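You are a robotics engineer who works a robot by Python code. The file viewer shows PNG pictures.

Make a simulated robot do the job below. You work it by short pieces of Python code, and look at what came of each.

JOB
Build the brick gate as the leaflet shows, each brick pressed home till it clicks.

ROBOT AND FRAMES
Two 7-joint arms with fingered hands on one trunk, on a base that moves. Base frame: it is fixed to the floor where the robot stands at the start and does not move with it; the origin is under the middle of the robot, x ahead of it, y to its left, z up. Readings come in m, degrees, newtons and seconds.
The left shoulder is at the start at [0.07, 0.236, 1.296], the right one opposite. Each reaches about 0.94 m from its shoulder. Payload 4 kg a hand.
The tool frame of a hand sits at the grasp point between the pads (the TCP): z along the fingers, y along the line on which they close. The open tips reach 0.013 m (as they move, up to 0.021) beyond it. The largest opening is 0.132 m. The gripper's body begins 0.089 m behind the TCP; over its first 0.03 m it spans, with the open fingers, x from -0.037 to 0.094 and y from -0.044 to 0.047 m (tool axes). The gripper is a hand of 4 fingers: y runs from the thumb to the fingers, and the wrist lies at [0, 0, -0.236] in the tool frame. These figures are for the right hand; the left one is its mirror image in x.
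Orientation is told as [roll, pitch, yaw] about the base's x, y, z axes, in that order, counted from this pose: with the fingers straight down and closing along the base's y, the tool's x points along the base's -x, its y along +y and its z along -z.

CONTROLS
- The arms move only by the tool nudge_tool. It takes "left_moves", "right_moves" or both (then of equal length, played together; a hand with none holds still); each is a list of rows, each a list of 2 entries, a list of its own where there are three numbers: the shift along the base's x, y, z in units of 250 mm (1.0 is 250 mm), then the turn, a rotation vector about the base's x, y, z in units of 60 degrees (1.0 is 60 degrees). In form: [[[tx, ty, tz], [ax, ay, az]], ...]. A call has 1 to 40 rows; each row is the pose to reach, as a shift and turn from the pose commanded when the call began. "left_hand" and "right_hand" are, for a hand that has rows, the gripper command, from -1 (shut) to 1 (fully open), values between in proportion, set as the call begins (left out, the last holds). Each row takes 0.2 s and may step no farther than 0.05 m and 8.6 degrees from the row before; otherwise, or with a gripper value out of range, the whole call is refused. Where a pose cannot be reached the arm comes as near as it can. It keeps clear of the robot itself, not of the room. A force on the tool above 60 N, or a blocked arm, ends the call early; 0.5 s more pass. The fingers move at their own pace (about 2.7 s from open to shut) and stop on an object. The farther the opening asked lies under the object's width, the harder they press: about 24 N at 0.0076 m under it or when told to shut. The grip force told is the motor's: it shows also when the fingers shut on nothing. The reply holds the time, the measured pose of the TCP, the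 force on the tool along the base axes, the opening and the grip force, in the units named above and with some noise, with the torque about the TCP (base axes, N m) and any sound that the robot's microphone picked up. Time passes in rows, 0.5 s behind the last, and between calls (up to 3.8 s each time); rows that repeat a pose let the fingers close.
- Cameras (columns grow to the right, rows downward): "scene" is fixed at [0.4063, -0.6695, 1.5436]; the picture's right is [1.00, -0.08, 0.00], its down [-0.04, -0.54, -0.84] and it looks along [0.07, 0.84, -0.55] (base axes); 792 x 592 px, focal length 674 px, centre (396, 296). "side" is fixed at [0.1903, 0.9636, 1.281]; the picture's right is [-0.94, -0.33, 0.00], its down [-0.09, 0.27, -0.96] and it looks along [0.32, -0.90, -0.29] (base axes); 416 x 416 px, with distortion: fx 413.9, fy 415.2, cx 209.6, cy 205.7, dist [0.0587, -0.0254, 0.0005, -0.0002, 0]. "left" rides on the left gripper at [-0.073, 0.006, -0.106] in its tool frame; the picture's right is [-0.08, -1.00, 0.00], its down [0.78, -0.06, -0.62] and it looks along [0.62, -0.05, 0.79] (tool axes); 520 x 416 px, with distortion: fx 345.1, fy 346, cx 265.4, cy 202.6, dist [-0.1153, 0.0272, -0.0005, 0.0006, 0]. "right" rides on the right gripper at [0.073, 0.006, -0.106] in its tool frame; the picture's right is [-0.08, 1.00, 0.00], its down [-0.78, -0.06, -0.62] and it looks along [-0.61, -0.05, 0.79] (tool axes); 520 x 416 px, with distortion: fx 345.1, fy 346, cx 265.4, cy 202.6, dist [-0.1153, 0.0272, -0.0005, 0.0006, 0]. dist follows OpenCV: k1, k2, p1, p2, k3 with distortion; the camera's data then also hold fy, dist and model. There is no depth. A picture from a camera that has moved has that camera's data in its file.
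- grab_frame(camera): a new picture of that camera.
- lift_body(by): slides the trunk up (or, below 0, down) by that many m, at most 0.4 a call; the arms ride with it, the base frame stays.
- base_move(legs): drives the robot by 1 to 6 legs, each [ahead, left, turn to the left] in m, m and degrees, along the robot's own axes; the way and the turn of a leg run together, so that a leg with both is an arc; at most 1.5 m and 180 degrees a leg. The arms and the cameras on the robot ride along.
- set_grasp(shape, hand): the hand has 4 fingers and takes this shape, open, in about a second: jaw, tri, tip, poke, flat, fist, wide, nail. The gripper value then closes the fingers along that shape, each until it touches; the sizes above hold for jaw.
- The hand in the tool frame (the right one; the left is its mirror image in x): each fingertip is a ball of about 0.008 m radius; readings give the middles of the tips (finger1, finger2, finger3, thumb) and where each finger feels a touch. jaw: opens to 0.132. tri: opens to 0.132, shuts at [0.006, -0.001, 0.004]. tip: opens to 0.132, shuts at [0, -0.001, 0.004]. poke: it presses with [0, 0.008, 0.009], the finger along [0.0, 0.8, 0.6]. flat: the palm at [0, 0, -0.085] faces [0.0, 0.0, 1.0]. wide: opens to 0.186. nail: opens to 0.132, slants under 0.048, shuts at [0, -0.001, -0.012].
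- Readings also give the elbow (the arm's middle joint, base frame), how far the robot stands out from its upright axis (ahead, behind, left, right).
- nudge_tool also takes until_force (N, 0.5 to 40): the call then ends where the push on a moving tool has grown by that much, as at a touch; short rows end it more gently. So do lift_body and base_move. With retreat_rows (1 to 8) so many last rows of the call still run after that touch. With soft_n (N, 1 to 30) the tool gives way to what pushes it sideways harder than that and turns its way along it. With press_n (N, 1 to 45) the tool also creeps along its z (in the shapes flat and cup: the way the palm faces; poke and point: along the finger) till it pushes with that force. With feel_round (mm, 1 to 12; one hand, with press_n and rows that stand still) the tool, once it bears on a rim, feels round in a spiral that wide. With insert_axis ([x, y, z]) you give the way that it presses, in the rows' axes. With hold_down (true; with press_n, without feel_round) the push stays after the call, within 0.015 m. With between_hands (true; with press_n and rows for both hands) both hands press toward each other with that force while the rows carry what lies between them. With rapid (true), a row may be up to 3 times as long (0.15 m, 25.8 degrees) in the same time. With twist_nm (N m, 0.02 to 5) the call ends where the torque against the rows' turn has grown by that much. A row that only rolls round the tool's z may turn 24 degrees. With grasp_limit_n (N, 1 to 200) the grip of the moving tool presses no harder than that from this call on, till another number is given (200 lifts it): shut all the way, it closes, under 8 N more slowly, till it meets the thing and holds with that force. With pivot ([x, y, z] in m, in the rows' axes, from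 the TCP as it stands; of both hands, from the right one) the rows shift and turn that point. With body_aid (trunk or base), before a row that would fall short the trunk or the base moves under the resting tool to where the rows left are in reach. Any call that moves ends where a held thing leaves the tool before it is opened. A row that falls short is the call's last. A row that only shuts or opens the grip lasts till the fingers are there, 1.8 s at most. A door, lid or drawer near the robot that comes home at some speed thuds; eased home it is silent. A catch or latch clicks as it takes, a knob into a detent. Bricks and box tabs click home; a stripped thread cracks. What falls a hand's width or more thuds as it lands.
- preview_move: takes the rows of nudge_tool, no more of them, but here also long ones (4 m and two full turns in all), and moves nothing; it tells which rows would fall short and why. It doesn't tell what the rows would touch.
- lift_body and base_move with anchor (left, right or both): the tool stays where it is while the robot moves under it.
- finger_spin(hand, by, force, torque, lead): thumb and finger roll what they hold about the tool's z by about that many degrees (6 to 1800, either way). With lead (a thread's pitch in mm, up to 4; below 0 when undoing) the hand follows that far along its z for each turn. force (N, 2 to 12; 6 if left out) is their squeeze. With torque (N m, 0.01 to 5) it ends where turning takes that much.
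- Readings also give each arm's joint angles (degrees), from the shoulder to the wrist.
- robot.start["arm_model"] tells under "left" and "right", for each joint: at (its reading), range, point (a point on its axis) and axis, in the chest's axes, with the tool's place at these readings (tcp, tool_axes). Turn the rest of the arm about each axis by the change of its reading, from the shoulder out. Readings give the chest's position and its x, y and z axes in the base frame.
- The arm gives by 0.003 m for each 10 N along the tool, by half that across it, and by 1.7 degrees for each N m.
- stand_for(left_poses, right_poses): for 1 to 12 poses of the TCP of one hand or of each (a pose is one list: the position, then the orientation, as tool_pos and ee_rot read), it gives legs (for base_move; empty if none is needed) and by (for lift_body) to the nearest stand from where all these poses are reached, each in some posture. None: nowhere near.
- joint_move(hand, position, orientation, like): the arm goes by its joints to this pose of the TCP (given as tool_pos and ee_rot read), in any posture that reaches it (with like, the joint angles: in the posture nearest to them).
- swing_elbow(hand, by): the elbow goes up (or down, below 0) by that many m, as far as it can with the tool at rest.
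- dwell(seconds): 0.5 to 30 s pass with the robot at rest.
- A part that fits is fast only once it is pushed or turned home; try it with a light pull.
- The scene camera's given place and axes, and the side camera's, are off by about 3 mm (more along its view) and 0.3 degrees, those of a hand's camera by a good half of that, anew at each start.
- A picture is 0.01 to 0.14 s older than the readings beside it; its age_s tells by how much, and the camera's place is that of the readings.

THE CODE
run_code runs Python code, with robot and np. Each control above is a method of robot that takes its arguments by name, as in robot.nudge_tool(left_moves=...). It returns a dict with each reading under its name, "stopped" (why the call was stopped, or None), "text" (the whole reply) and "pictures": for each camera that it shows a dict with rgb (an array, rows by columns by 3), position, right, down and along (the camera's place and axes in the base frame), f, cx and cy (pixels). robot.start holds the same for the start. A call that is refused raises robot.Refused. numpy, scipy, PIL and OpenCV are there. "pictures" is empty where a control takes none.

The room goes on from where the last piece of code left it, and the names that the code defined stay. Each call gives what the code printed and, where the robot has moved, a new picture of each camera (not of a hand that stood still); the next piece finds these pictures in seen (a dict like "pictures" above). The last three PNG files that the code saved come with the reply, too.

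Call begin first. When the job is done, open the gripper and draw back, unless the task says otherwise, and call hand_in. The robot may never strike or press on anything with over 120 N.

Request:
begin()

```text
The code runs in /workdir/runs/start0.
time_s: 0.0
left_tool_pos: [0.3783, 0.3037, 1.0946]
left_ee_rot: [-0.1, 0.0, -0.1]
left_force: [-0.3, 0.3, 0.8]
left_wrist_torque: [0.03, -0.01, 0.03]
left_gripper_width: 0.1317
left_gripper_force: 0.0
left_shape: jaw
left_fingertips: [[-0.0223, 0.0737, 0.0049], [0.0, 0.0732, 0.0052], [0.0226, 0.0744, 0.0053], [-0.0003, -0.0762, 0.0036]]
left_joint angles: [-17.3, 133.5, 22.7, 136.4, -57.4, 26.4, -110.1]
left_elbow: [0.171, 0.4794, 1.5249]
right_tool_pos: [0.4086, -0.0439, 1.113]
right_ee_rot: [-0.1, 0.1, 0.0]
right_force: [-0.2, -0.4, 0.2]
right_wrist_torque: [0.0, 0.01, -0.01]
right_gripper_width: 0.1319
right_gripper_force: 0.1
right_shape: jaw
right_fingertips: [[0.0228, 0.0739, 0.0055], [-0.0008, 0.0739, 0.0051], [-0.0229, 0.0741, 0.0049], [-0.0003, -0.0754, 0.0037]]
right_joint angles: [115.4, 21.2, -93.1, 118.9, -83.7, 23.6, 98.4]
right_elbow: [0.3731, -0.3327, 1.4392]
trunk travel left (down, up): [-0.775, 0.165]
robot x, y, heading: [0.0014, 0.0011, 0.1]
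stands out: [0.479, 0.288, 0.562, 0.39]
chest position: [0.0044, 0.0016, 1.2947]
chest axes: [[1.0, 0.0, -0.0029], [0.0, 1.0, -0.001], [0.0029, 0.001, 1.0]]
at 0 s; pictures: scene, right, left, side
```

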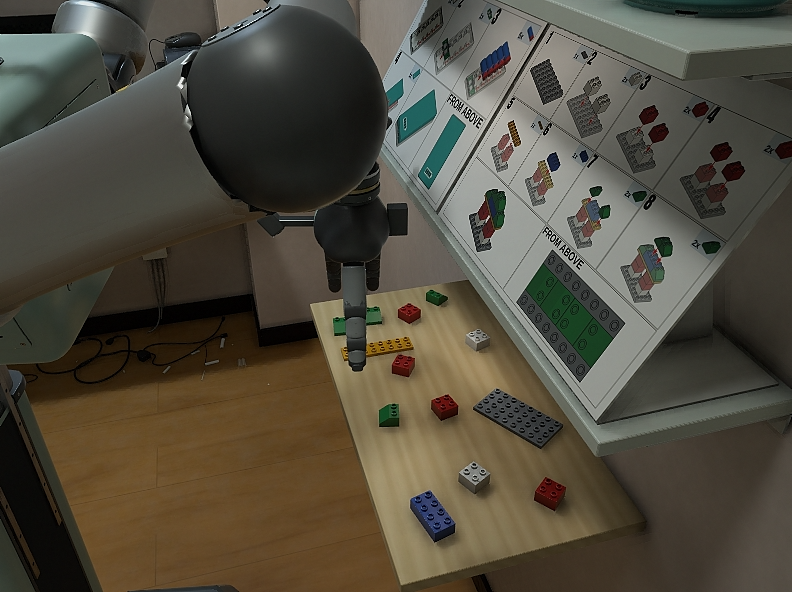

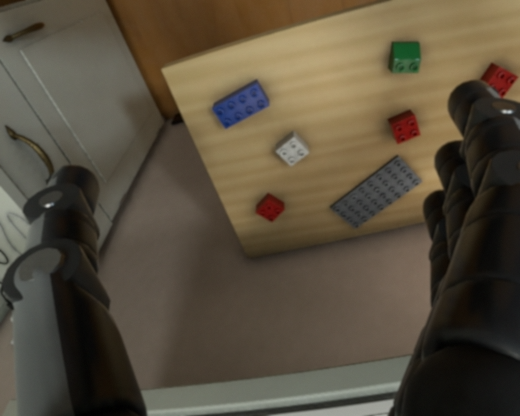

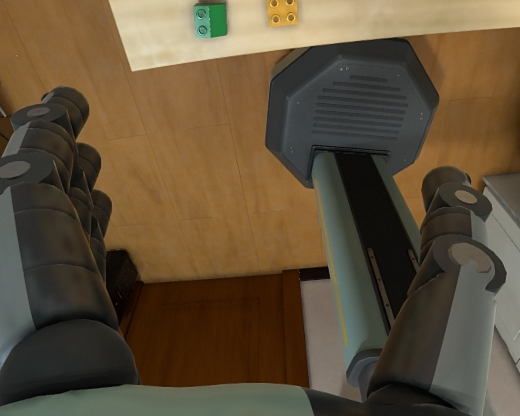

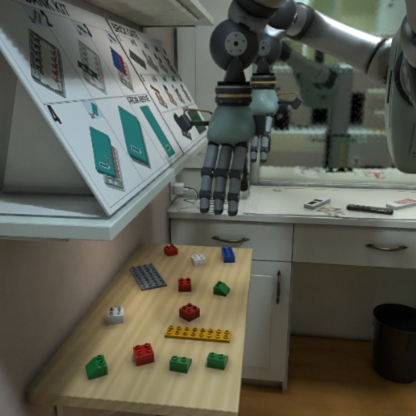

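```python
from PIL import Image
import cv2, os
print(robot.start.keys())
for k,v in robot.start['pictures'].items():
    print(k,{a:(b if a!='rgb' else b.shape) for a,b in v.items()})
print(robot.start['arm_model'])
def save(img,name,box=None,s=1):
    im=Image.fromarray(img)
    if box: im=im.crop(box)
    if s!=1: im=im.resize((int(im.width*s),int(im.height*s)),Image.LANCZOS)
    im.save(name)
sc=robot.start['pictures']['scene']['rgb']
save(sc,'a.png',(440,0,792,420),3)
save(sc,'b.png',(300,260,660,592),3)
print(os.getcwd())
```

```text
dict_keys(['stopped', 'text', 'time_s', 'left_tool_pos', 'left_ee_rot', 'left_force', 'left_wrist_torque', 'left_gripper_width', 'left_gripper_force', 'left_shape', 'left_fingertips', 'left_joint angles', 'left_elbow', 'right_tool_pos', 'right_ee_rot', 'right_force', 'right_wrist_torque', 'right_gripper_width', 'right_gripper_force', 'right_shape', 'right_fingertips', 'right_joint angles', 'right_elbow', 'trunk travel left (down, up)', 'robot x, y, heading', 'stands out', 'chest position', 'chest axes', 'pictures', 'arm_model'])
scene {'position': array([ 0.4063, -0.6695,  1.5436]), 'right': array([ 0.9968, -0.0799,  0.    ]), 'down': array([-0.0436, -0.5434, -0.8383]), 'along': array([ 0.067 ,  0.8356, -0.5452]), 'f': 673.5, 'cx': 396.0, 'cy': 296.0, 'age_s': 0.102, 'rgb': (592, 792, 3)}
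right {'position': array([ 0.3362, -0.0386,  1.2188]), 'right': array([ 7.83e-02,  9.97e-01, -8.00e-04]), 'down': array([ 0.7863, -0.0613,  0.6148]), 'along': array([ 0.6129, -0.0489, -0.7886]), 'f': 345.1, 'cx': 265.4, 'cy': 202.6, 'fy': 346.0, 'dist': array([-0.1153,  0.0272, -0.0005,  0.0006,  0.    ]), 'model': 'radial', 'age_s': 0.118, 'rgb': (416, 520, 3)}
left {'position': array([0.4512, 0.3098, 1.2009]), 'right': array([ 7.650e-02, -9.971e-01,  6.000e-04]), 'down': array([-0.7851, -0.0599,  0.6165]), 'along': array([-0.6147, -0.0476, -0.7873]), 'f': 345.1, 'cx': 265.4, 'cy': 202.6, 'fy': 346.0, 'dist': array([-0.1153,  0.0272, -0.0005,  0.0006,  0.    ]), 'model': 'radial', 'age_s': 0.096, 'rgb': (416, 520, 3)}
side {'position': array([0.1903, 0.9636, 1.281 ]), 'right': array([-0.9438, -0.3304,  0.    ]), 'down': array([-0.0944,  0.2696, -0.9583]), 'along': array([ 0.3166, -0.9045, -0.2857]), 'f': 413.9, 'cx': 209.6, 'cy': 205.7, 'fy': 415.2, 'dist': array([ 0.0587, -0.0254,  0.0005, -0.0002,  0.    ]), 'model': 'radial', 'age_s': 0.096, 'rgb': (416, 416, 3)}
{'left': {'at': [-17.34, 133.47, 22.68, 136.42, -57.4, 26.44, -110.11], 'range': [[-66.0, 170.0], [-23.0, 147.0], [-147.0, 147.0], [2.0, 144.0], [-84.0, 84.0], [-115.0, 115.0], [-172.0, 172.0]], 'point': [[0.0662, 0.161, 0.0006], [0.0662, 0.2343, 0.0007], [0.0874, 0.3098, 0.0693], [0.1671, 0.4778, 0.2291], [0.3383, 0.289, 0.1086], [0.3715, 0.3011, 0.0385], [0.3718, 0.3012, -0.0165]], 'axis': [[0.0, -1.0, -0.001], [0.9554, 0.0003, -0.2953], [-0.2032, -0.7251, -0.658], [0.1707, 0.6355, -0.753], [-0.8385, -0.3076, -0.4498], [-0.3439, 0.939, -0.001], [-0.005, -0.0008, 1.0]], 'slides': [False, False, False, False, False, False, False], 'tcp': [0.3727, 0.3013, -0.1978], 'tool_axes': [[-1.0, -0.0002, -0.005], [-0.0002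, 1.0, 0.0008], [0.005, 0.0008, -1.0]]}, 'right': {'at': [115.45, 21.19, -93.12, 118.92, -83.66, 23.62, 98.43], 'range': [[-66.0, 170.0], [-23.0, 147.0], [-147.0, 147.0], [2.0, 144.0], [-84.0, 84.0], [-115.0, 115.0], [-172.0, 172.0]], 'point': [[0.0662, -0.1635, 0.0003], [0.0662, -0.2368, 0.0002], [0.1538, -0.2745, 0.0422], [0.3692, -0.3332, 0.1435], [0.3693, -0.0517, 0.1281], [0.4007, -0.047, 0.0564], [0.4009, -0.047, 0.0014]], 'axis': [[0.0, -1.0, -0.001], [0.4323, 0.0009, -0.9017], [0.8408, -0.3619, 0.4027], [-0.414, 0.0498, 0.9089], [0.9047, 0.1334, 0.4047], [-0.1462, 0.9893, 0.0007], [0.0042, 0.0013, -1.0]], 'slides': [False, False, False, False, False, False, False], 'tcp': [0.4017, -0.0467, -0.18], 'tool_axes': [[-1.0, 0.0005, -0.0042], [0.0005, 1.0, 0.0013], [0.0042, 0.0013, -1.0]]}}
/workdir/runs/start0
at 0 s; pictures: a.png, b.png
```

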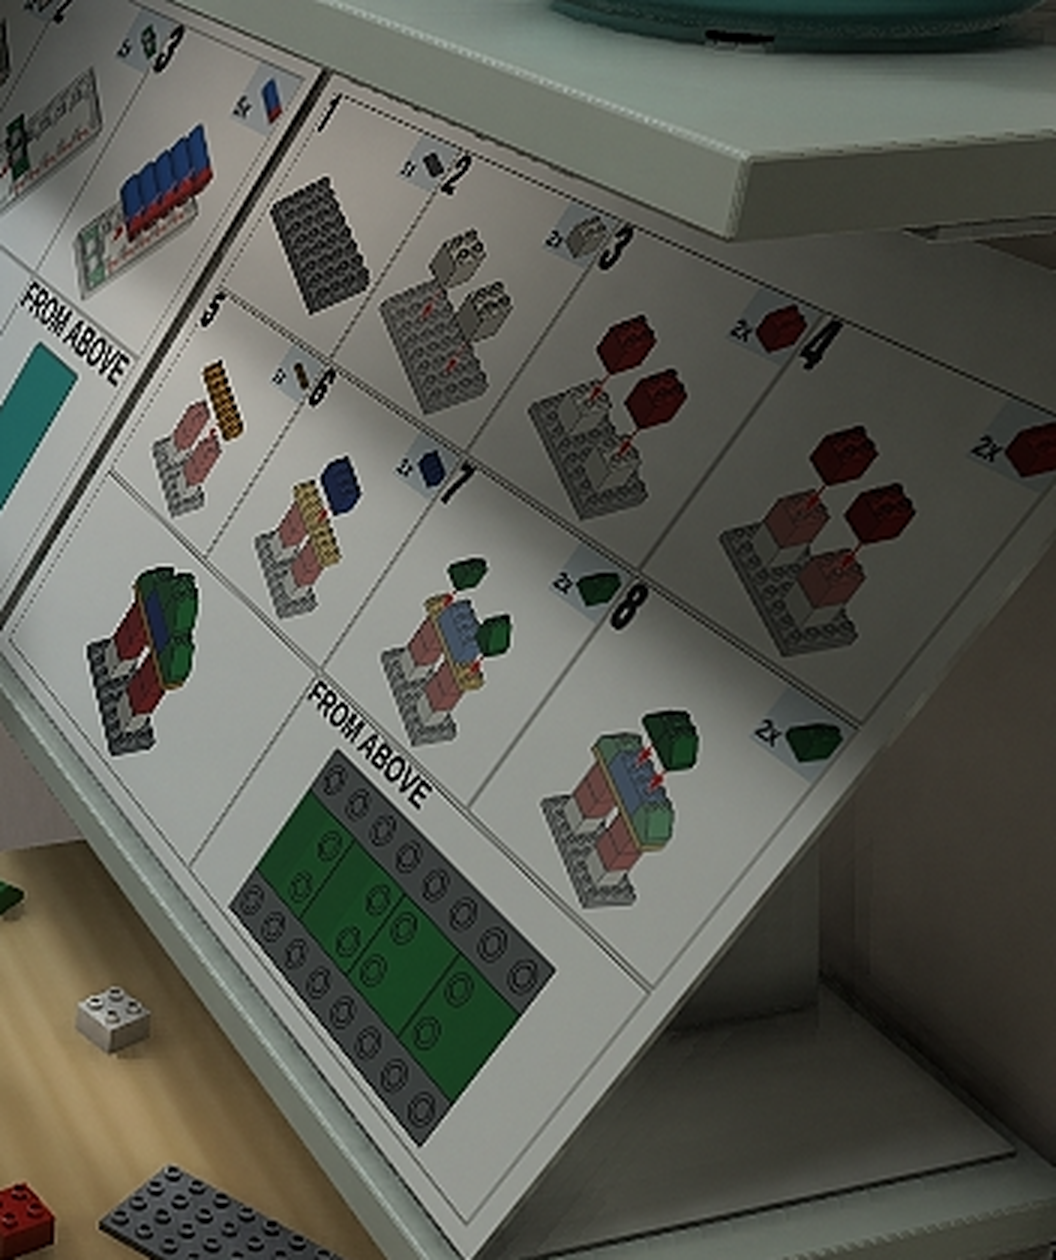

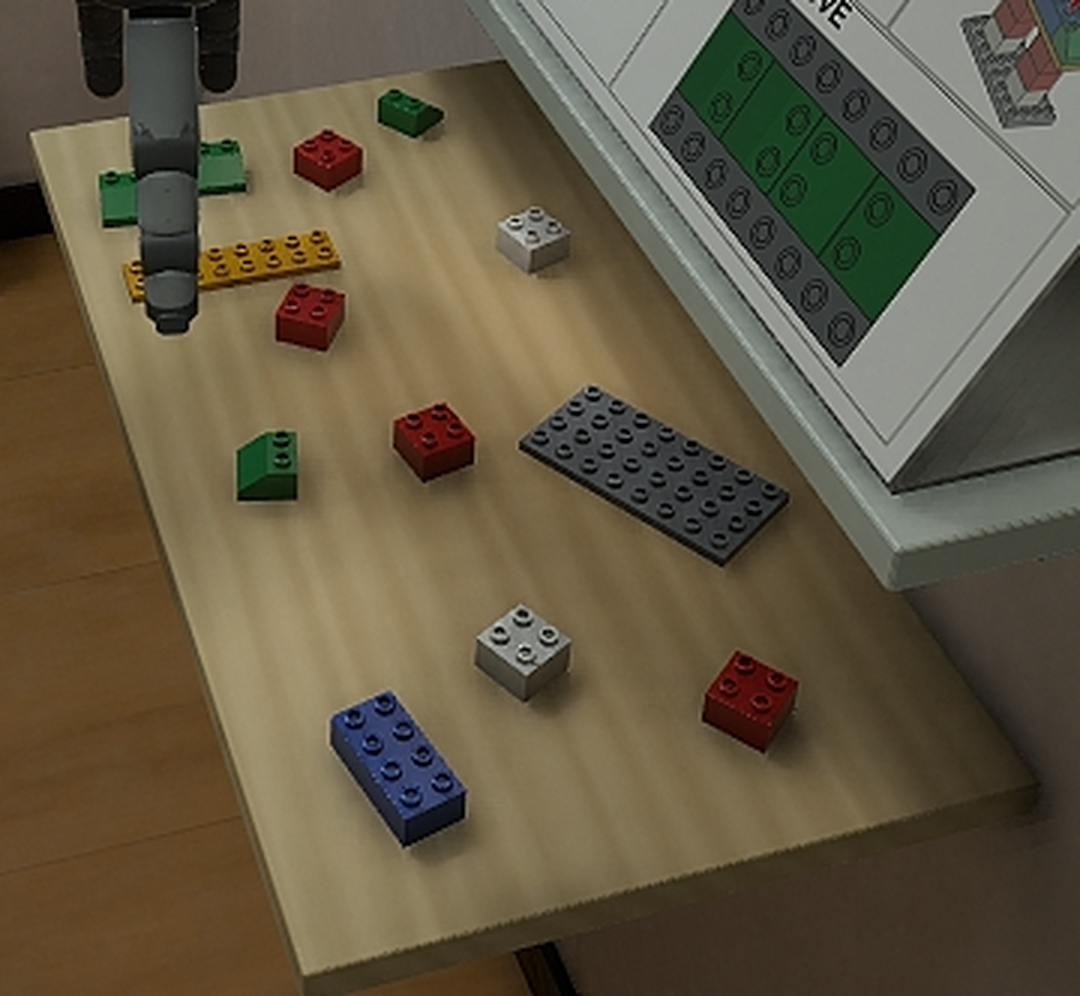

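```python
from scipy.spatial.transform import Rotation as Rot
P0=robot.start['pictures']
def Kd(c):
    K=np.array([[c['f'],0,c['cx']],[0,c.get('fy',c['f']),c['cy']],[0,0,1.]])
    return K,np.array(c.get('dist',np.zeros(5)),float)
def Rc(c):
    R=np.array([c['right'],c['down'],c['along']],float)
    U,S,Vt=np.linalg.svd(R); return U@Vt
def ray(c,uv):
    K,d=Kd(c)
    p=cv2.undistortPointsIter(np.array(uv,float).reshape(-1,1,2),K,d,None,None,(3,50,1e-9)).reshape(-1,2)
    v=np.c_[p,np.ones(len(p))]@Rc(c)
    v/=np.linalg.norm(v,axis=1)[:,None]
    return v if np.ndim(uv)>1 else v[0]
def proj(c,P):
    K,d=Kd(c); P2=np.atleast_2d(np.array(P,float))
    q=(P2-c['position'])@Rc(c).T
    uv,_=cv2.projectPoints(q,np.zeros(3),np.zeros(3),K,d)
    uv=uv.reshape(-1,2)
    return uv if np.ndim(P)>1 else uv[0]
def onz(c,uv,z):
    v=ray(c,uv); o=np.array(c['position'])
    t=(z-o[2])/v[...,2]
    return o+v*np.asarray(t)[...,None]
def tri(obs):
    A=np.zeros((3,3));b=np.zeros(3)
    for c,uv in obs:
        v=ray(c,uv);M=np.eye(3)-np.outer(v,v);A+=M;b+=M@c['position']
    p=np.linalg.solve(A,b)
    return p,[np.round(proj(c,p)-uv,1) for c,uv in obs]
np.set_printoptions(precision=4,suppress=True,linewidth=160)
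S,D,Rr,L=P0['scene'],P0['side'],P0['right'],P0['left']
print('corner near right',tri([(S,(401,586)),(Rr,(162,69))]))
print('corner far right',tri([(S,(647,522)),(Rr,(247,256))]))
print('corner near left',tri([(S,(310,304)),(L,(132,71))]))
print('white1',tri([(S,(474,473)),(Rr,(292,150)),(D,(198,257))]))
print('white2',tri([(S,(477,336)),(D,(115,311))]))
print('blue',tri([(S,(433,511)),(Rr,(241,105)),(D,(228,252))]))
# rectify leaflet
src=np.float32([[549,23],[830,135],[597,420],[437,213]])
sc=S['rgb']
# inner frame corners
src=np.float32([[440+340/3,95/3],[440+860/3,722/3],[440+467/3,1222/3],[440+8/3,640/3]])
save(D['rgb'],'a.png',(0,0,260,260),4)
src=np.float32([[440+225/3,295/3],[440+860/3,722/3],[440+467/3,1222/3],[440+8/3,640/3]])
dst=np.float32([[40,420],[1440,420],[1440,1100],[40,1100]])
H=cv2.getPerspectiveTransform(src,dst)
w=cv2.warpPerspective(sc,H,(1500,1150),flags=cv2.INTER_CUBIC)
w=np.clip(w*1.6,0,255).astype(np.uint8)
save(w,'b.png')
```

```text
corner near right (array([ 0.4509, -0.1742,  0.7962]), [array([-1.1,  0.4]), array([0.4, 1.1])])
corner far right (array([ 0.7881, -0.1062,  0.7936]), [array([-1.3,  1.7]), array([0.7, 1.5])])
corner near left (array([0.3229, 0.4547, 0.8011]), [array([-1. , -0.4]), array([ 0.3, -1.9])])
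white1 (array([ 0.5671, -0.0215,  0.8178]), [array([-0.9,  0.1]), array([0.1, 2.7]), array([0.7, 0.6])])
white2 (array([0.6321, 0.2978, 0.8196]), [array([ 0.7, -0.5]), array([0.7, 0.4])])
blue (array([ 0.5   , -0.082 ,  0.8179]), [array([-2., -0.]), array([-0.2,  3.4]), array([0.3, 0.6])])
at 0 s; pictures: a.png, b.png
```

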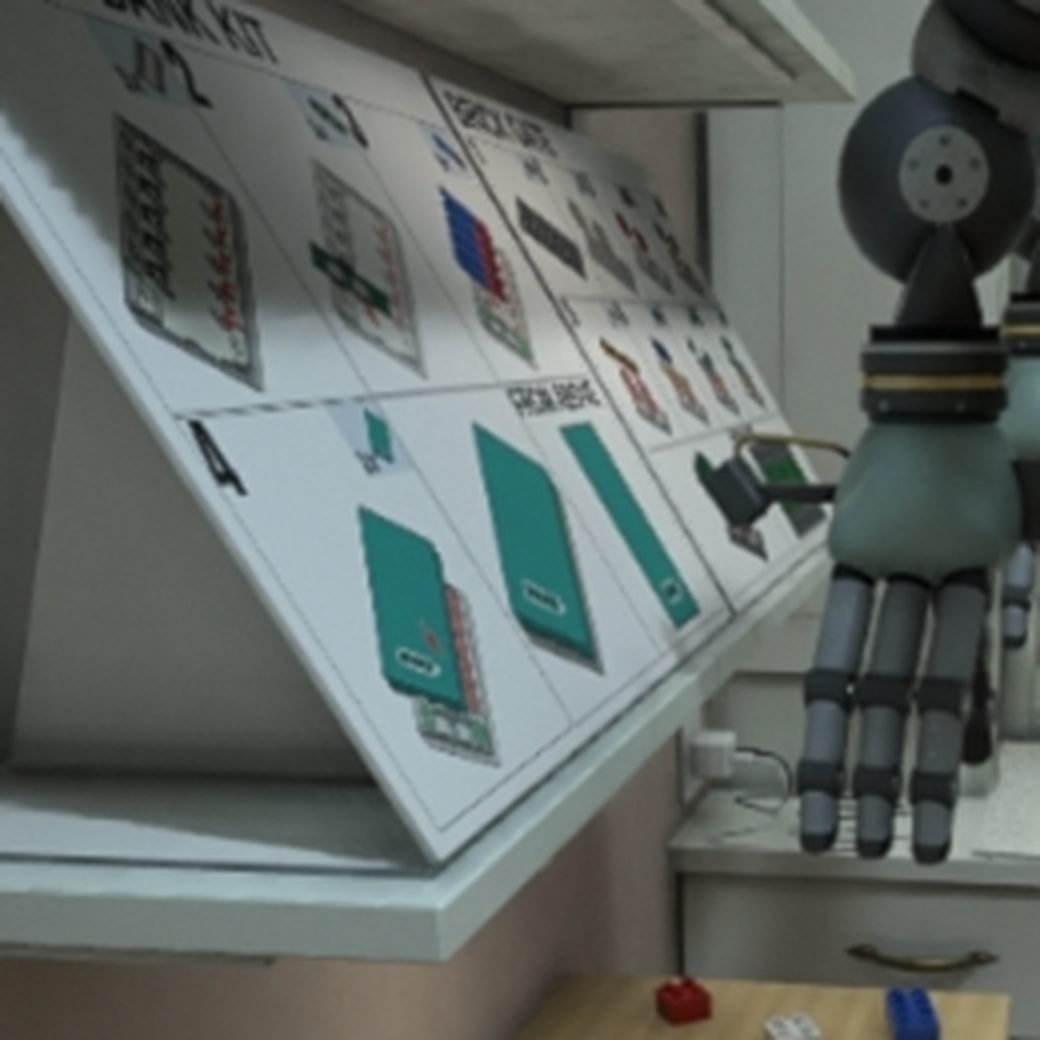

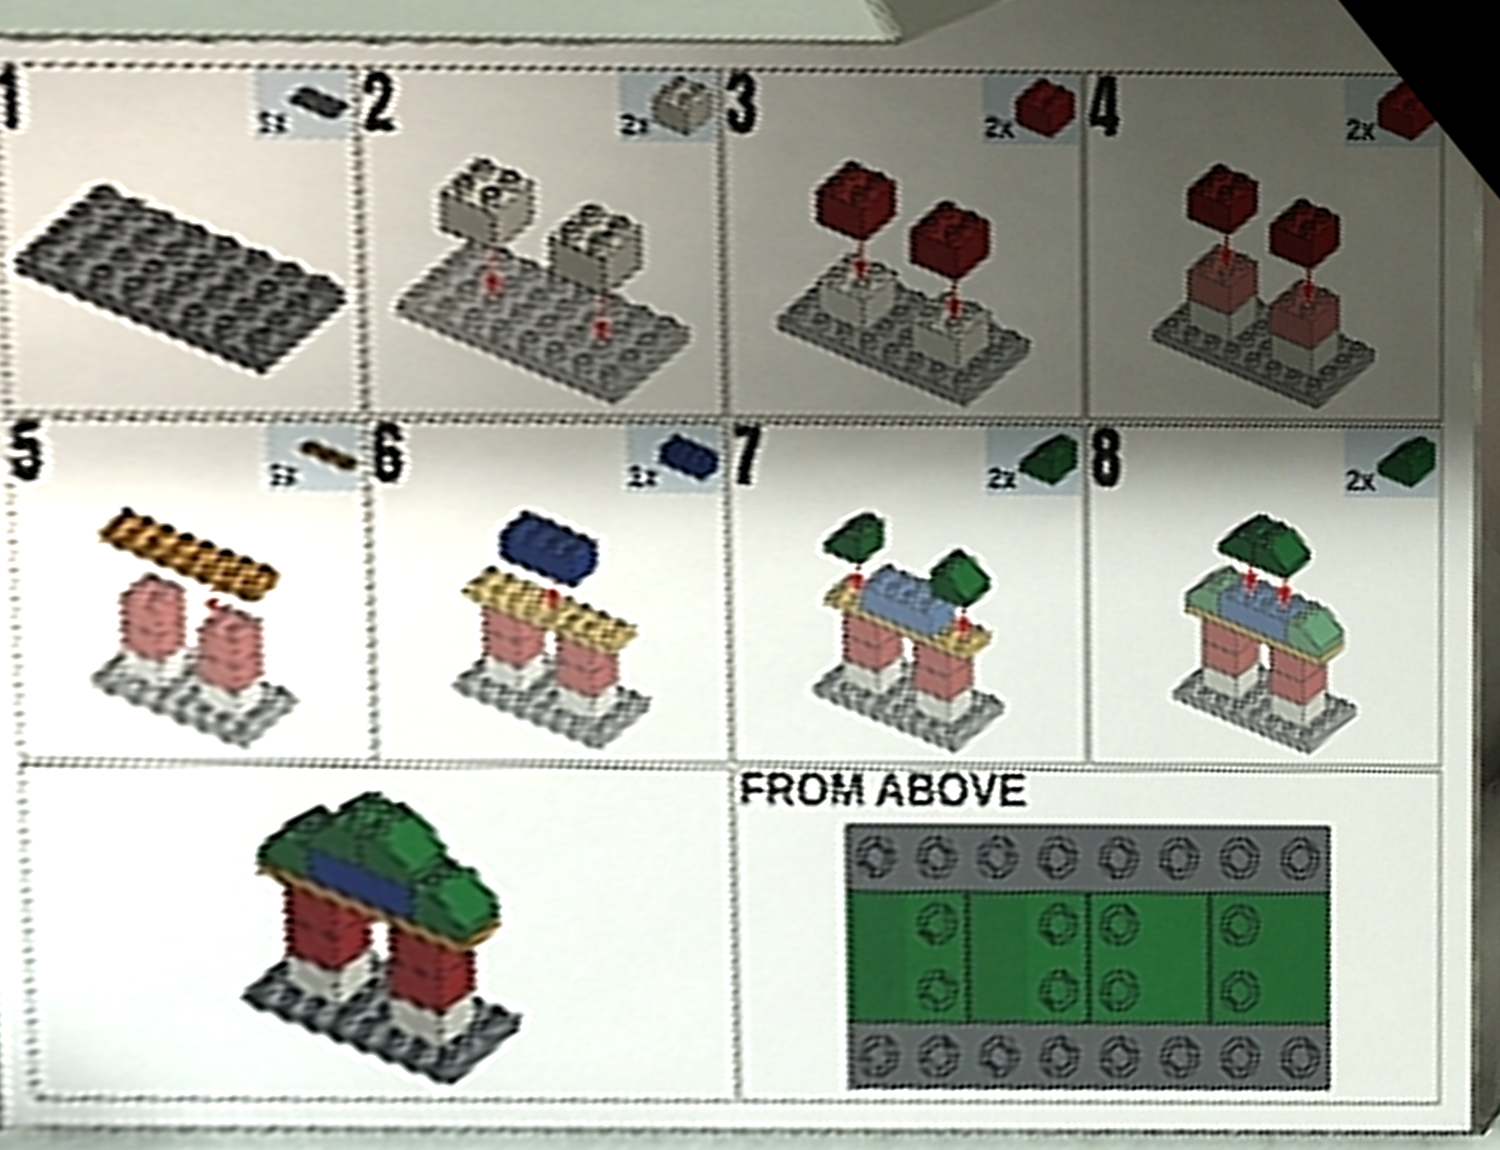

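```python
zt=0.797
for n,uv in dict(p1=(300+519/3,260+443/3),p2=(300+591/3,260+385/3),p3=(300+789/3,260+494/3),p4=(300+722/3,260+557/3)).items():
    print(n,onz(S,uv,zt+0.0064))
# shelf front top edge: intersect planes
def plane(c,a,b):
    n=np.cross(ray(c,a),ray(c,b));n/=np.linalg.norm(n);return n,n@c['position']
save(S['rgb'],'a.png',(380,140,792,500),3)
save(D['rgb'],'b.png',(0,140,280,416),4)
n1,d1=plane(S,(598,444),(440,218)); n2,d2=plane(D,(110,226),(207,138))
u=np.cross(n1,n2);u/=np.linalg.norm(u);print('dir',u)
for y in (-0.2,0,0.2,0.5):
    print(np.linalg.solve(np.array([n1,n2,[0,1,0]]),[d1,d2,y]))
for z in (1.05,1.1,1.15):
    print(z,onz(S,(598,444),z),onz(D,(110,226),z),onz(Rr,(140,391),z),onz(Rr,(410,357),z))
```

```text
p1 [0.5943 0.1272 0.8034]
p2 [0.6423 0.1705 0.8034]
p3 [0.7272 0.0777 0.8034]
p4 [0.681  0.0365 0.8034]
dir [-0.1334  0.9892 -0.0602]
[ 0.5929 -0.2     1.1331]
[0.5659 0.     1.1209]
[0.539  0.2    1.1087]
[0.4985 0.5    1.0905]
1.05 [ 0.6475 -0.2011  1.05  ] [0.5645 0.3991 1.05  ] [ 0.7365 -0.2188  1.05  ] [0.6769 0.0819 1.05  ]
1.1 [ 0.623  -0.2485  1.1   ] [0.4835 0.5213 1.1   ] [ 0.6179 -0.1655  1.1   ] [0.576  0.0462 1.1   ]
1.15 [ 0.5986 -0.296   1.15  ] [0.4025 0.6435 1.15  ] [ 0.4993 -0.1121  1.15  ] [0.475  0.0105 1.15  ]
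at 0 s; pictures: a.png, b.png
```

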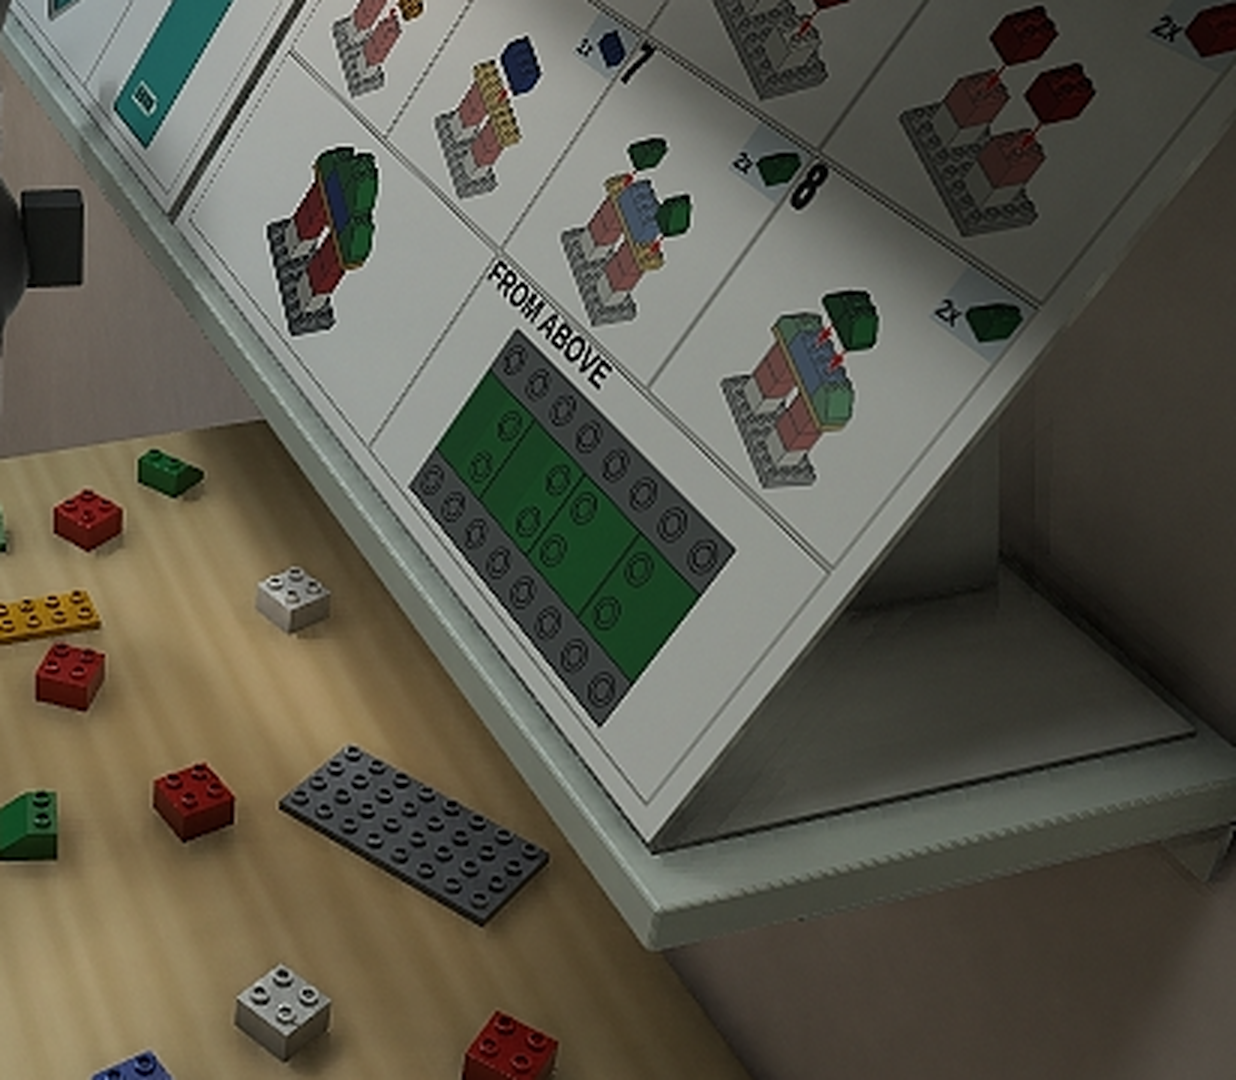

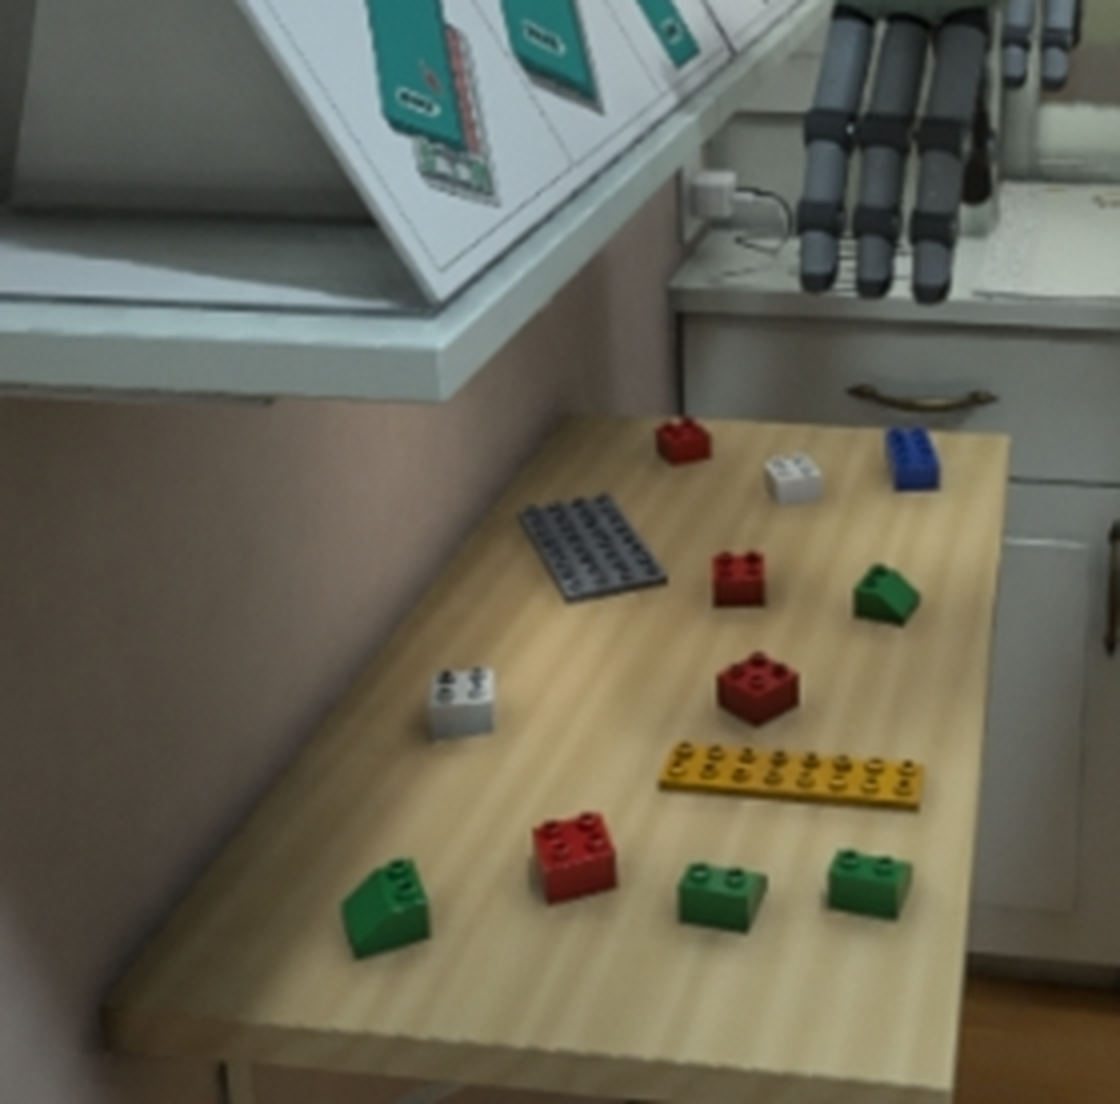

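```python
import time
R0=np.diag([-1.,1,-1])
def rpy2R(e): return Rot.from_euler('xyz',e,degrees=True).as_matrix()@R0
def R2rpy(R): return Rot.from_matrix(R@R0.T).as_euler('xyz',degrees=True)
def Rz(a): return Rot.from_euler('z',a,degrees=True).as_matrix()
def Rv(ax,a): 
    ax=np.array(ax,float); return Rot.from_rotvec(ax/np.linalg.norm(ax)*np.radians(a)).as_matrix()
AM=robot.start['arm_model']
last=robot.start
def fk(hand,q,st=None):
    st=st or last
    m=AM[hand]; R=np.eye(3); t=np.zeros(3); pts=[];axs=[]
    for i in range(7):
        p=np.array(m['point'][i]);a=np.array(m['axis'][i]);a=a/np.linalg.norm(a)
        pts.append(R@p+t);axs.append(R@a)
        Ri=Rot.from_rotvec(a*np.radians(q[i]-m['at'][i])).as_matrix()
        t=t+R@(p-Ri@p);R=R@Ri
    tcp=R@np.array(m['tcp'])+t; Rt=R@np.array(m['tool_axes']).T
    C=np.array(st['chest axes']).T; c=np.array(st['chest position'])
    return np.array([C@p+c for p in pts]),np.array([C@a for a in axs]),C@tcp+c,C@Rt
for h in('left','right'):
    print(fk(h,last[h+'_joint angles']))
r=robot.preview_move(left_moves=[[[0,0,0],[0,0,1.68]]])
print(r)
for h in('left','right'):
    pts=fk(h,last[h+'_joint angles'])[0]
    print(h,proj(S,pts),proj(D,pts))
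save(D['rgb'],'a.png',(160,0,416,230),4)
```

```text
(array([[0.0706, 0.1626, 1.2949],
       [0.0706, 0.2359, 1.295 ],
       [0.092 , 0.3114, 1.3635],
       [0.172 , 0.4795, 1.523 ],
       [0.343 , 0.2906, 1.4024],
       [0.3761, 0.3026, 1.3322],
       [0.3763, 0.3027, 1.2772]]), array([[-0.    , -1.    ,  0.    ],
       [ 0.9548,  0.    , -0.2974],
       [-0.2048, -0.7254, -0.6572],
       [ 0.1695,  0.635 , -0.7537],
       [-0.8393, -0.3078, -0.4482],
       [-0.3438,  0.939 , -0.001 ],
       [-0.0039, -0.0004,  1.    ]]), array([0.377 , 0.3028, 1.0959]), array([[-1.    , -0.0003,  0.0039],
       [-0.0003,  1.    ,  0.0004],
       [-0.0039,  0.0004, -1.    ]]))
(array([[ 0.0706, -0.1619,  1.295 ],
       [ 0.0706, -0.2352,  1.2949],
       [ 0.1584, -0.2729,  1.3366],
       [ 0.3741, -0.3315,  1.4372],
       [ 0.3743, -0.05  ,  1.4217],
       [ 0.4054, -0.0454,  1.3498],
       [ 0.4054, -0.0455,  1.2948]]), array([[-0.    , -1.    ,  0.    ],
       [ 0.4289, -0.    , -0.9034],
       [ 0.8422, -0.3616,  0.3998],
       [-0.4107,  0.0504,  0.9104],
       [ 0.9062,  0.1333,  0.4013],
       [-0.1456,  0.9893,  0.0001],
       [ 0.001 ,  0.0002, -1.    ]]), array([ 0.4057, -0.0454,  1.1134]), array([[-1.    ,  0.0006,  0.001 ],
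       [ 0.0006,  1.    ,  0.0002],
       [-0.001 ,  0.0002, -1.    ]]))
{'stopped': None, 'text': 'every row is in reach\nleft fingertips at the last pose, as now bent (base frame): [[0.301, 0.311, 1.091], [0.305, 0.289, 1.091], [0.31, 0.266, 1.091], [0.453, 0.317, 1.092]]', 'every row is in reach': '', 'left fingertips at the last pose, as now bent (base frame)': [[0.301, 0.311, 1.091], [0.305, 0.289, 1.091], [0.31, 0.266, 1.091], [0.453, 0.317, 1.092]], 'pictures': {}}
left [[  61.8148  105.115 ]
 [  80.8104   87.6891]
 [ 101.8252   19.3469]
 [ 166.7171 -124.7143]
 [ 288.387   -12.3281]
 [ 317.5566   41.4933]
 [ 320.1901   81.9577]] [[ 442.925    70.6193]
 [ 451.6659   69.5149]
 [ 453.6213   10.7535]
 [ 418.1411 -220.1891]
 [ 262.2904   -5.2697]
 [ 237.5383   46.1726]
 [ 236.6311   83.8778]]
right [[ -74.3603  229.8158]
 [-126.5848  277.6962]
 [ -43.1574  246.7887]
 [ 278.3616  110.6893]
 [ 301.7475   26.3247]
 [ 341.4784  106.2321]
 [ 343.9934  162.1759]] [[418.5871  73.6296]
 [414.996   74.0869]
 [378.1406  57.8555]
 [299.4973  22.7144]
 [281.8331  14.531 ]
 [266.1817  49.6585]
 [265.1535  75.0205]]
at 0 s; pictures: scene, side, a.png
```

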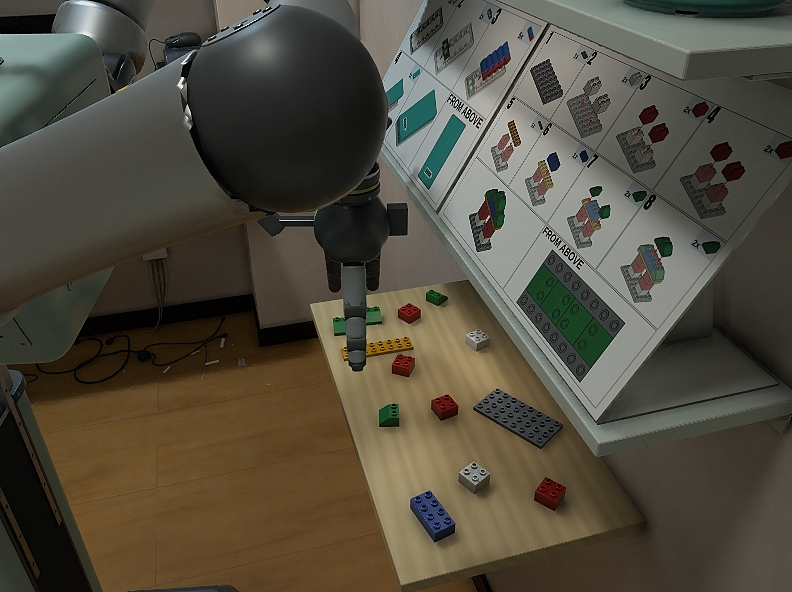

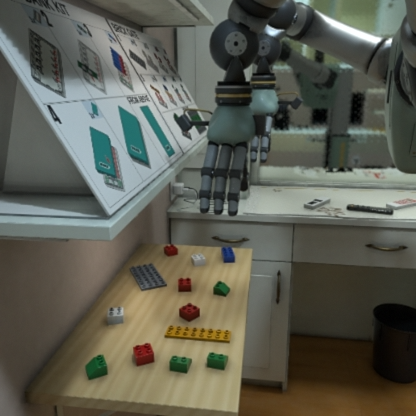

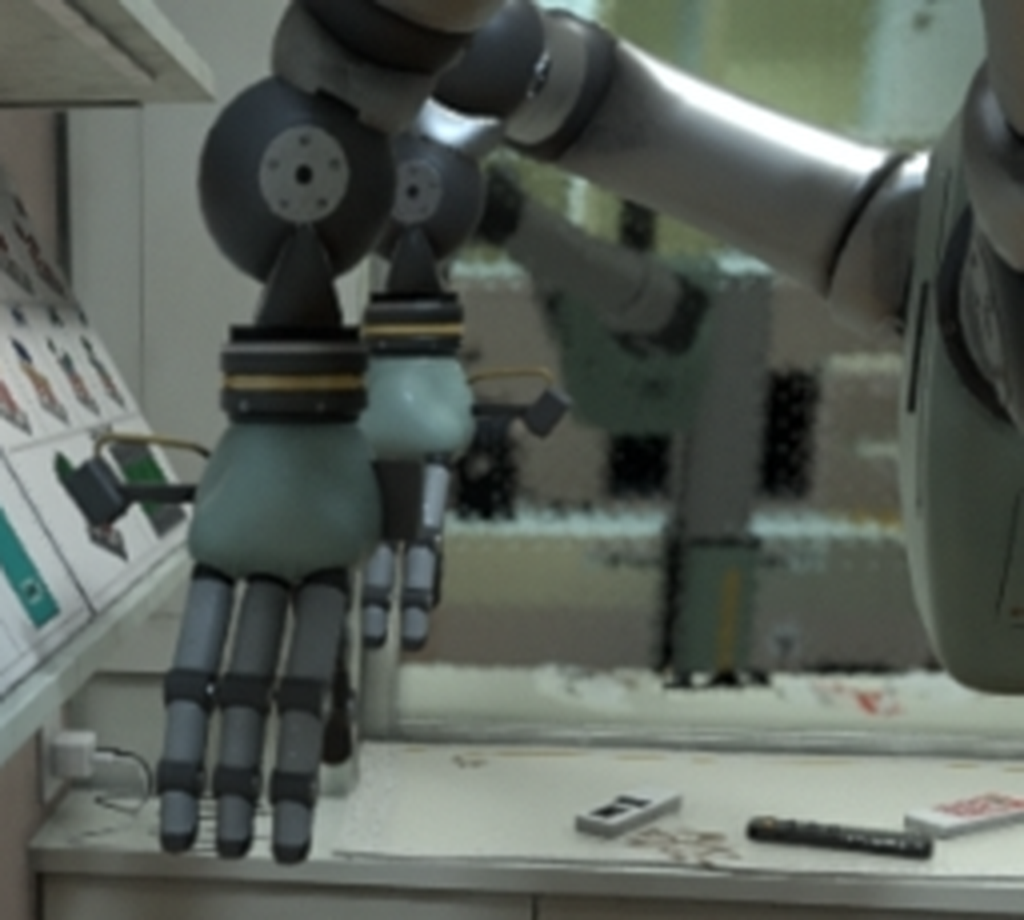

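```python
TO=np.array([0.451,-0.174,0]);TA=11.4
TU=np.array([-np.sin(np.radians(TA)),np.cos(np.radians(TA)),0]);TV=np.array([np.cos(np.radians(TA)),np.sin(np.radians(TA)),0]);EZ=np.array([0,0,1.])
def uv2p(u,v,z): return TO+u*TU+v*TV+z*EZ
def p2uv(p): p=np.array(p);return np.stack([(p-TO)@TU,(p-TO)@TV,p[...,2]],-1)
cmd={h:(np.array(last[h+'_tool_pos']),rpy2R(last[h+'_ee_rot'])) for h in('left','right')}
def meas(h,st=None):
    st=st or last
    return np.array(st[h+'_tool_pos']),rpy2R(st[h+'_ee_rot'])
SHV=float(p2uv([0.6,-0.17,0])[1]); print('shelf v',SHV,p2uv([0.4835,0.5213,1.1]),p2uv([0.623,-0.2485,1.1]))
SHV=0.14
def shelf_d(p):
    u,v,z=p2uv(p)
    # lower shelf with the leaning leaflet, and the upper shelf
    poly=np.float32([[SHV,1.075],[SHV,1.11],[SHV+0.17,1.40],[SHV,1.40],[SHV,1.45],[0.5,1.45],[0.5,1.075]])
    return -cv2.pointPolygonTest(poly*1000,(float(v*1000),float(z*1000)),True)/1000
def clear(h,q=None,st=None):
    st=st or last
    pts,ax,tcp,Rt=fk(h,q if q is not None else st[h+'_joint angles'],st)
    sx=-1 if h=='left' else 1
    o={'j6':shelf_d(pts[5])-0.043,'j5':shelf_d(pts[4])-0.052,'fore':min(shelf_d(pts[3]+(pts[4]-pts[3])*t) for t in np.linspace(0,0.9,8))-0.055,
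       'body':min(shelf_d(tcp-Rt[:,2]*t) for t in (0.1,0.13,0.16,0.19))-0.048,'cam':shelf_d(tcp+Rt@[sx*0.08,0,-0.112])-0.022}
    return {k:round(float(v),3) for k,v in o.items()}
def show(h,r=None):
    r=r or last
    print(h,'t',r['time_s'],'pos',r[h+'_tool_pos'],'rot',r[h+'_ee_rot'],'F',r[h+'_force'],'w',r[h+'_gripper_width'],'gf',r[h+'_gripper_force'],'stop',r['stopped'])
    extra=[l for l in r['text'].split('\n') if not any(l.startswith(k) for k in('time_s','left_','right_','trunk travel','robot x','stands out','chest'))]
    if extra: print('   >>',extra)
def rows_to(h,p,R,step=0.04,astep=7.5,n=None,ref=None):
    p0,Ra=ref or cmd[h]
    d=np.array(p)-p0; rv=Rot.from_matrix(R@Ra.T).as_rotvec()
    n=n or int(max(1,np.ceil(np.linalg.norm(d)/step),np.ceil(np.degrees(np.linalg.norm(rv))/astep)))
    return [[list(map(float,d*(i+1)/n/0.25)),list(map(float,np.degrees(rv)*(i+1)/n/60))] for i in range(n)]
def do(name,**kw):
    global last
    r=getattr(robot,name)(**kw); 
    if 'time_s' in r and 'left_tool_pos' in r: last=r
    return r
def move(h,p=None,R=None,grip=None,step=0.04,astep=7.5,n=None,hold=0,quiet=False,**kw):
    p=cmd[h][0] if p is None else np.array(p,float); R=cmd[h][1] if R is None else R
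    rows=rows_to(h,p,R,step,astep,n); rows+= [rows[-1]]*hold
    a={h+'_moves':rows}
    if grip is not None: a[h+'_hand']=float(grip)
    r=do('nudge_tool',**a,**kw)
    pm,Rm=meas(h)
    if r['stopped'] or 'press_n' in kw or 'soft_n' in kw: cmd[h]=(pm,Rm)
    else: cmd[h]=(p.copy(),R.copy())
    if not quiet:
        show(h); print('   err mm',np.round((pm-p)*1000,1),'deg',np.round(np.degrees(Rot.from_matrix(Rm@R.T).as_rotvec()),1),'q',last[h+'_joint angles'],clear(h))
    return r
def prev(h,p,R):
    print(robot.preview_move(**{h+'_moves':rows_to(h,p,R,0.1,20)})['text'])
def Ry(yaw): return rpy2R([0,0,yaw])
print(clear('left'),clear('right'))
prev('right',[0.30,-0.27,1.10],Ry(90))
prev('left',[0.37,0.30,1.06],Ry(101.4))
```

```text
shelf v 0.146851034380153 [0.6752 0.1693 1.1   ] [-0.107   0.1539  1.1   ]
{'j6': 0.094, 'j5': 0.102, 'fore': 0.112, 'body': 0.098, 'cam': 0.062} {'j6': 0.124, 'j5': 0.139, 'fore': 0.141, 'body': 0.138, 'cam': 0.242}
right hand would fall short: row 4, 5 (row 4: joint 4, 5 at its end (1 is at the shoulder); short by 0.037 m and 13.0 degrees; the last pose is in reach with the trunk moved by -0.15 m; with body_aid the robot looks for a place from which the rows are in reach)
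right fingertips at the last pose, as now bent (base frame): [[0.224, -0.295, 1.096], [0.224, -0.272, 1.096], [0.224, -0.249, 1.096], [0.373, -0.272, 1.096]]
every row is in reach
left fingertips at the last pose, as now bent (base frame): [[0.292, 0.306, 1.056], [0.297, 0.284, 1.056], [0.302, 0.261, 1.056], [0.444, 0.314, 1.057]]
at 0 s; pictures: scene, side
```

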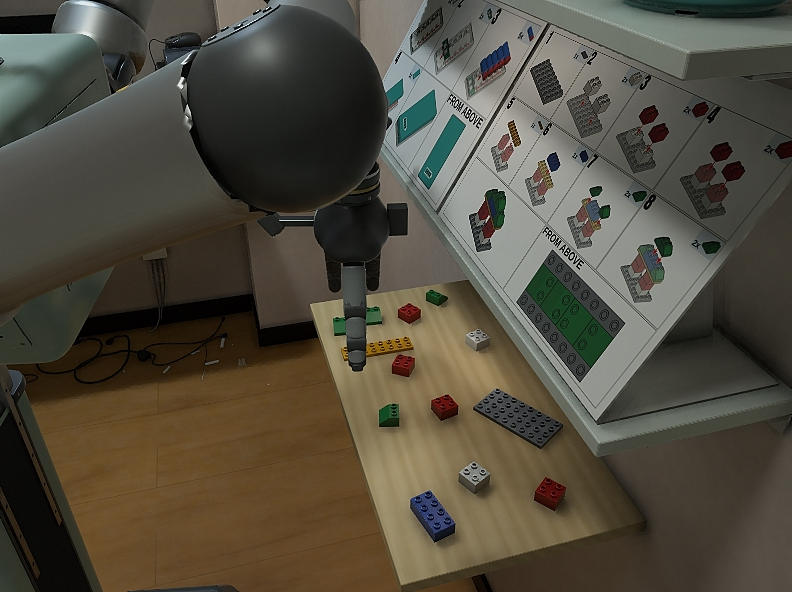

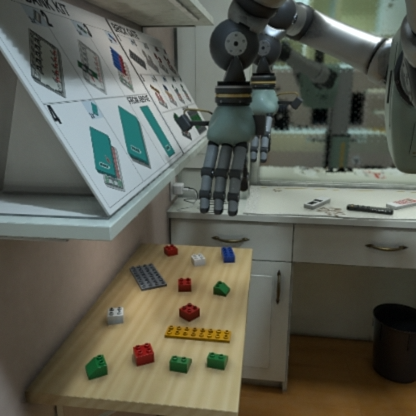

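```python
print('cab floor',onz(Rr,(165,122),0.0),onz(Rr,(108,0),0.0),onz(Rr,(165,122),0.1),onz(Rr,(108,0),0.1))
for z in (0.8,0.85,0.9): print(z,onz(D,(168,212),z),onz(D,(410,222),z))
def prev(h,p,R):
    print(robot.preview_move(**{h+'_moves':rows_to(h,p,R,0.1,20)})['text'].split('\n')[0])
prev('right',[0.33,-0.27,0.95],Ry(90))
prev('right',[0.30,-0.25,0.92],Ry(90))
prev('right',[0.33,-0.20,1.0],Ry(90))
```

```text
cab floor [ 0.8629 -0.4682  0.    ] [ 0.4241 -0.554   0.    ] [ 0.8197 -0.433   0.1   ] [ 0.4169 -0.5117  0.1   ]
0.8 [ 0.8472 -0.4259  0.8   ] [-0.0163 -0.6045  0.8   ]
0.85 [ 0.7789 -0.2815  0.85  ] [ 0.0052 -0.4415  0.85  ]
0.9 [ 0.7106 -0.137   0.9   ] [ 0.0267 -0.2785  0.9   ]
every row is in reach
right hand would fall short: row 5 (row 5: joint 4, 5 at its end (1 is at the shoulder); short by 0.061 m and 18.0 degrees; the last pose is in reach with the trunk moved by 0.05 m; with body_aid the robot looks for a place from which the rows are in reach)
right hand would fall short: row 5 (row 5: joint 4, 5 at its end (1 is at the shoulder); short by 0.014 m and 6.0 degrees; the last pose is in reach with the trunk moved by 0.05 m; with body_aid the robot looks for a place from which the rows are in reach)
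at 0 s; pictures: scene, side
```

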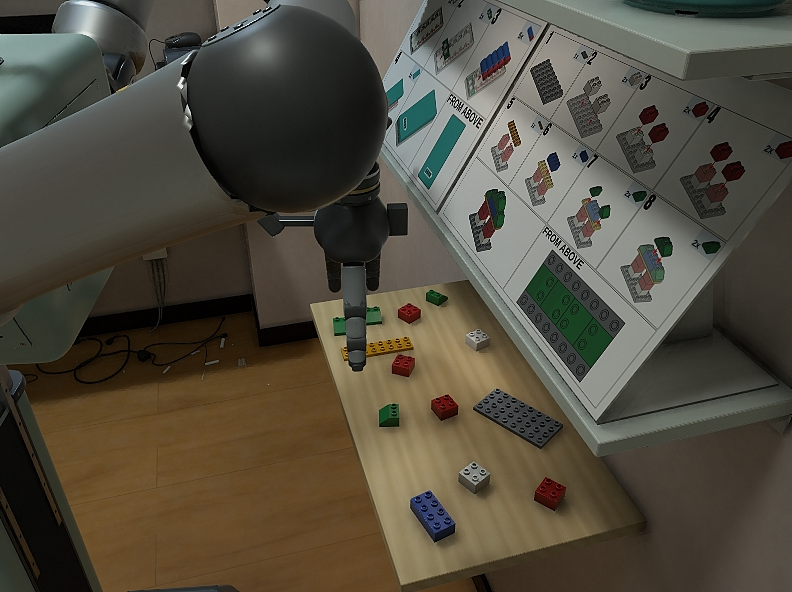

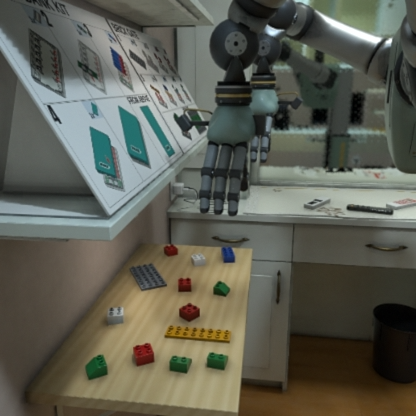

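```python
move('right',[0.33,-0.27,0.96],Ry(90))
move('left',[0.37,0.30,1.06],Ry(101.4))
```

```text
right t 3.6 pos [0.3277, -0.2727, 0.9608] rot [0.1, 0.0, 89.8] F [0.2, 0.1, -0.2] w 0.1319 gf 0.0 stop None
   >> ["right joints allow a turn about the tool's z of: [180.0, -160.0]"]
   err mm [-2.3 -2.7  0.8] deg [ 0.   0.1 -0.2] q [116.3, 61.3, -126.7, 143.6, -72.2, -3.1, -12.0] {'j6': 0.253, 'j5': 0.253, 'fore': 0.259, 'body': 0.234, 'cam': 0.276}
left t 6.9 pos [0.372, 0.2991, 1.0602] rot [0.0, 0.0, 101.6] F [0.8, -0.4, 0.1] w 0.1317 gf 0.1 stop None
   >> ["left joints allow a turn about the tool's z of: [160.0, -180.0]"]
   err mm [ 2.  -0.9  0.2] deg [0.  0.  0.2] q [-24.4, 130.2, 25.5, 138.4, -58.9, 19.6, -6.9] {'j6': 0.121, 'j5': 0.105, 'fore': 0.111, 'body': 0.09, 'cam': 0.122}
at 7 s; pictures: scene, right, left, side
```

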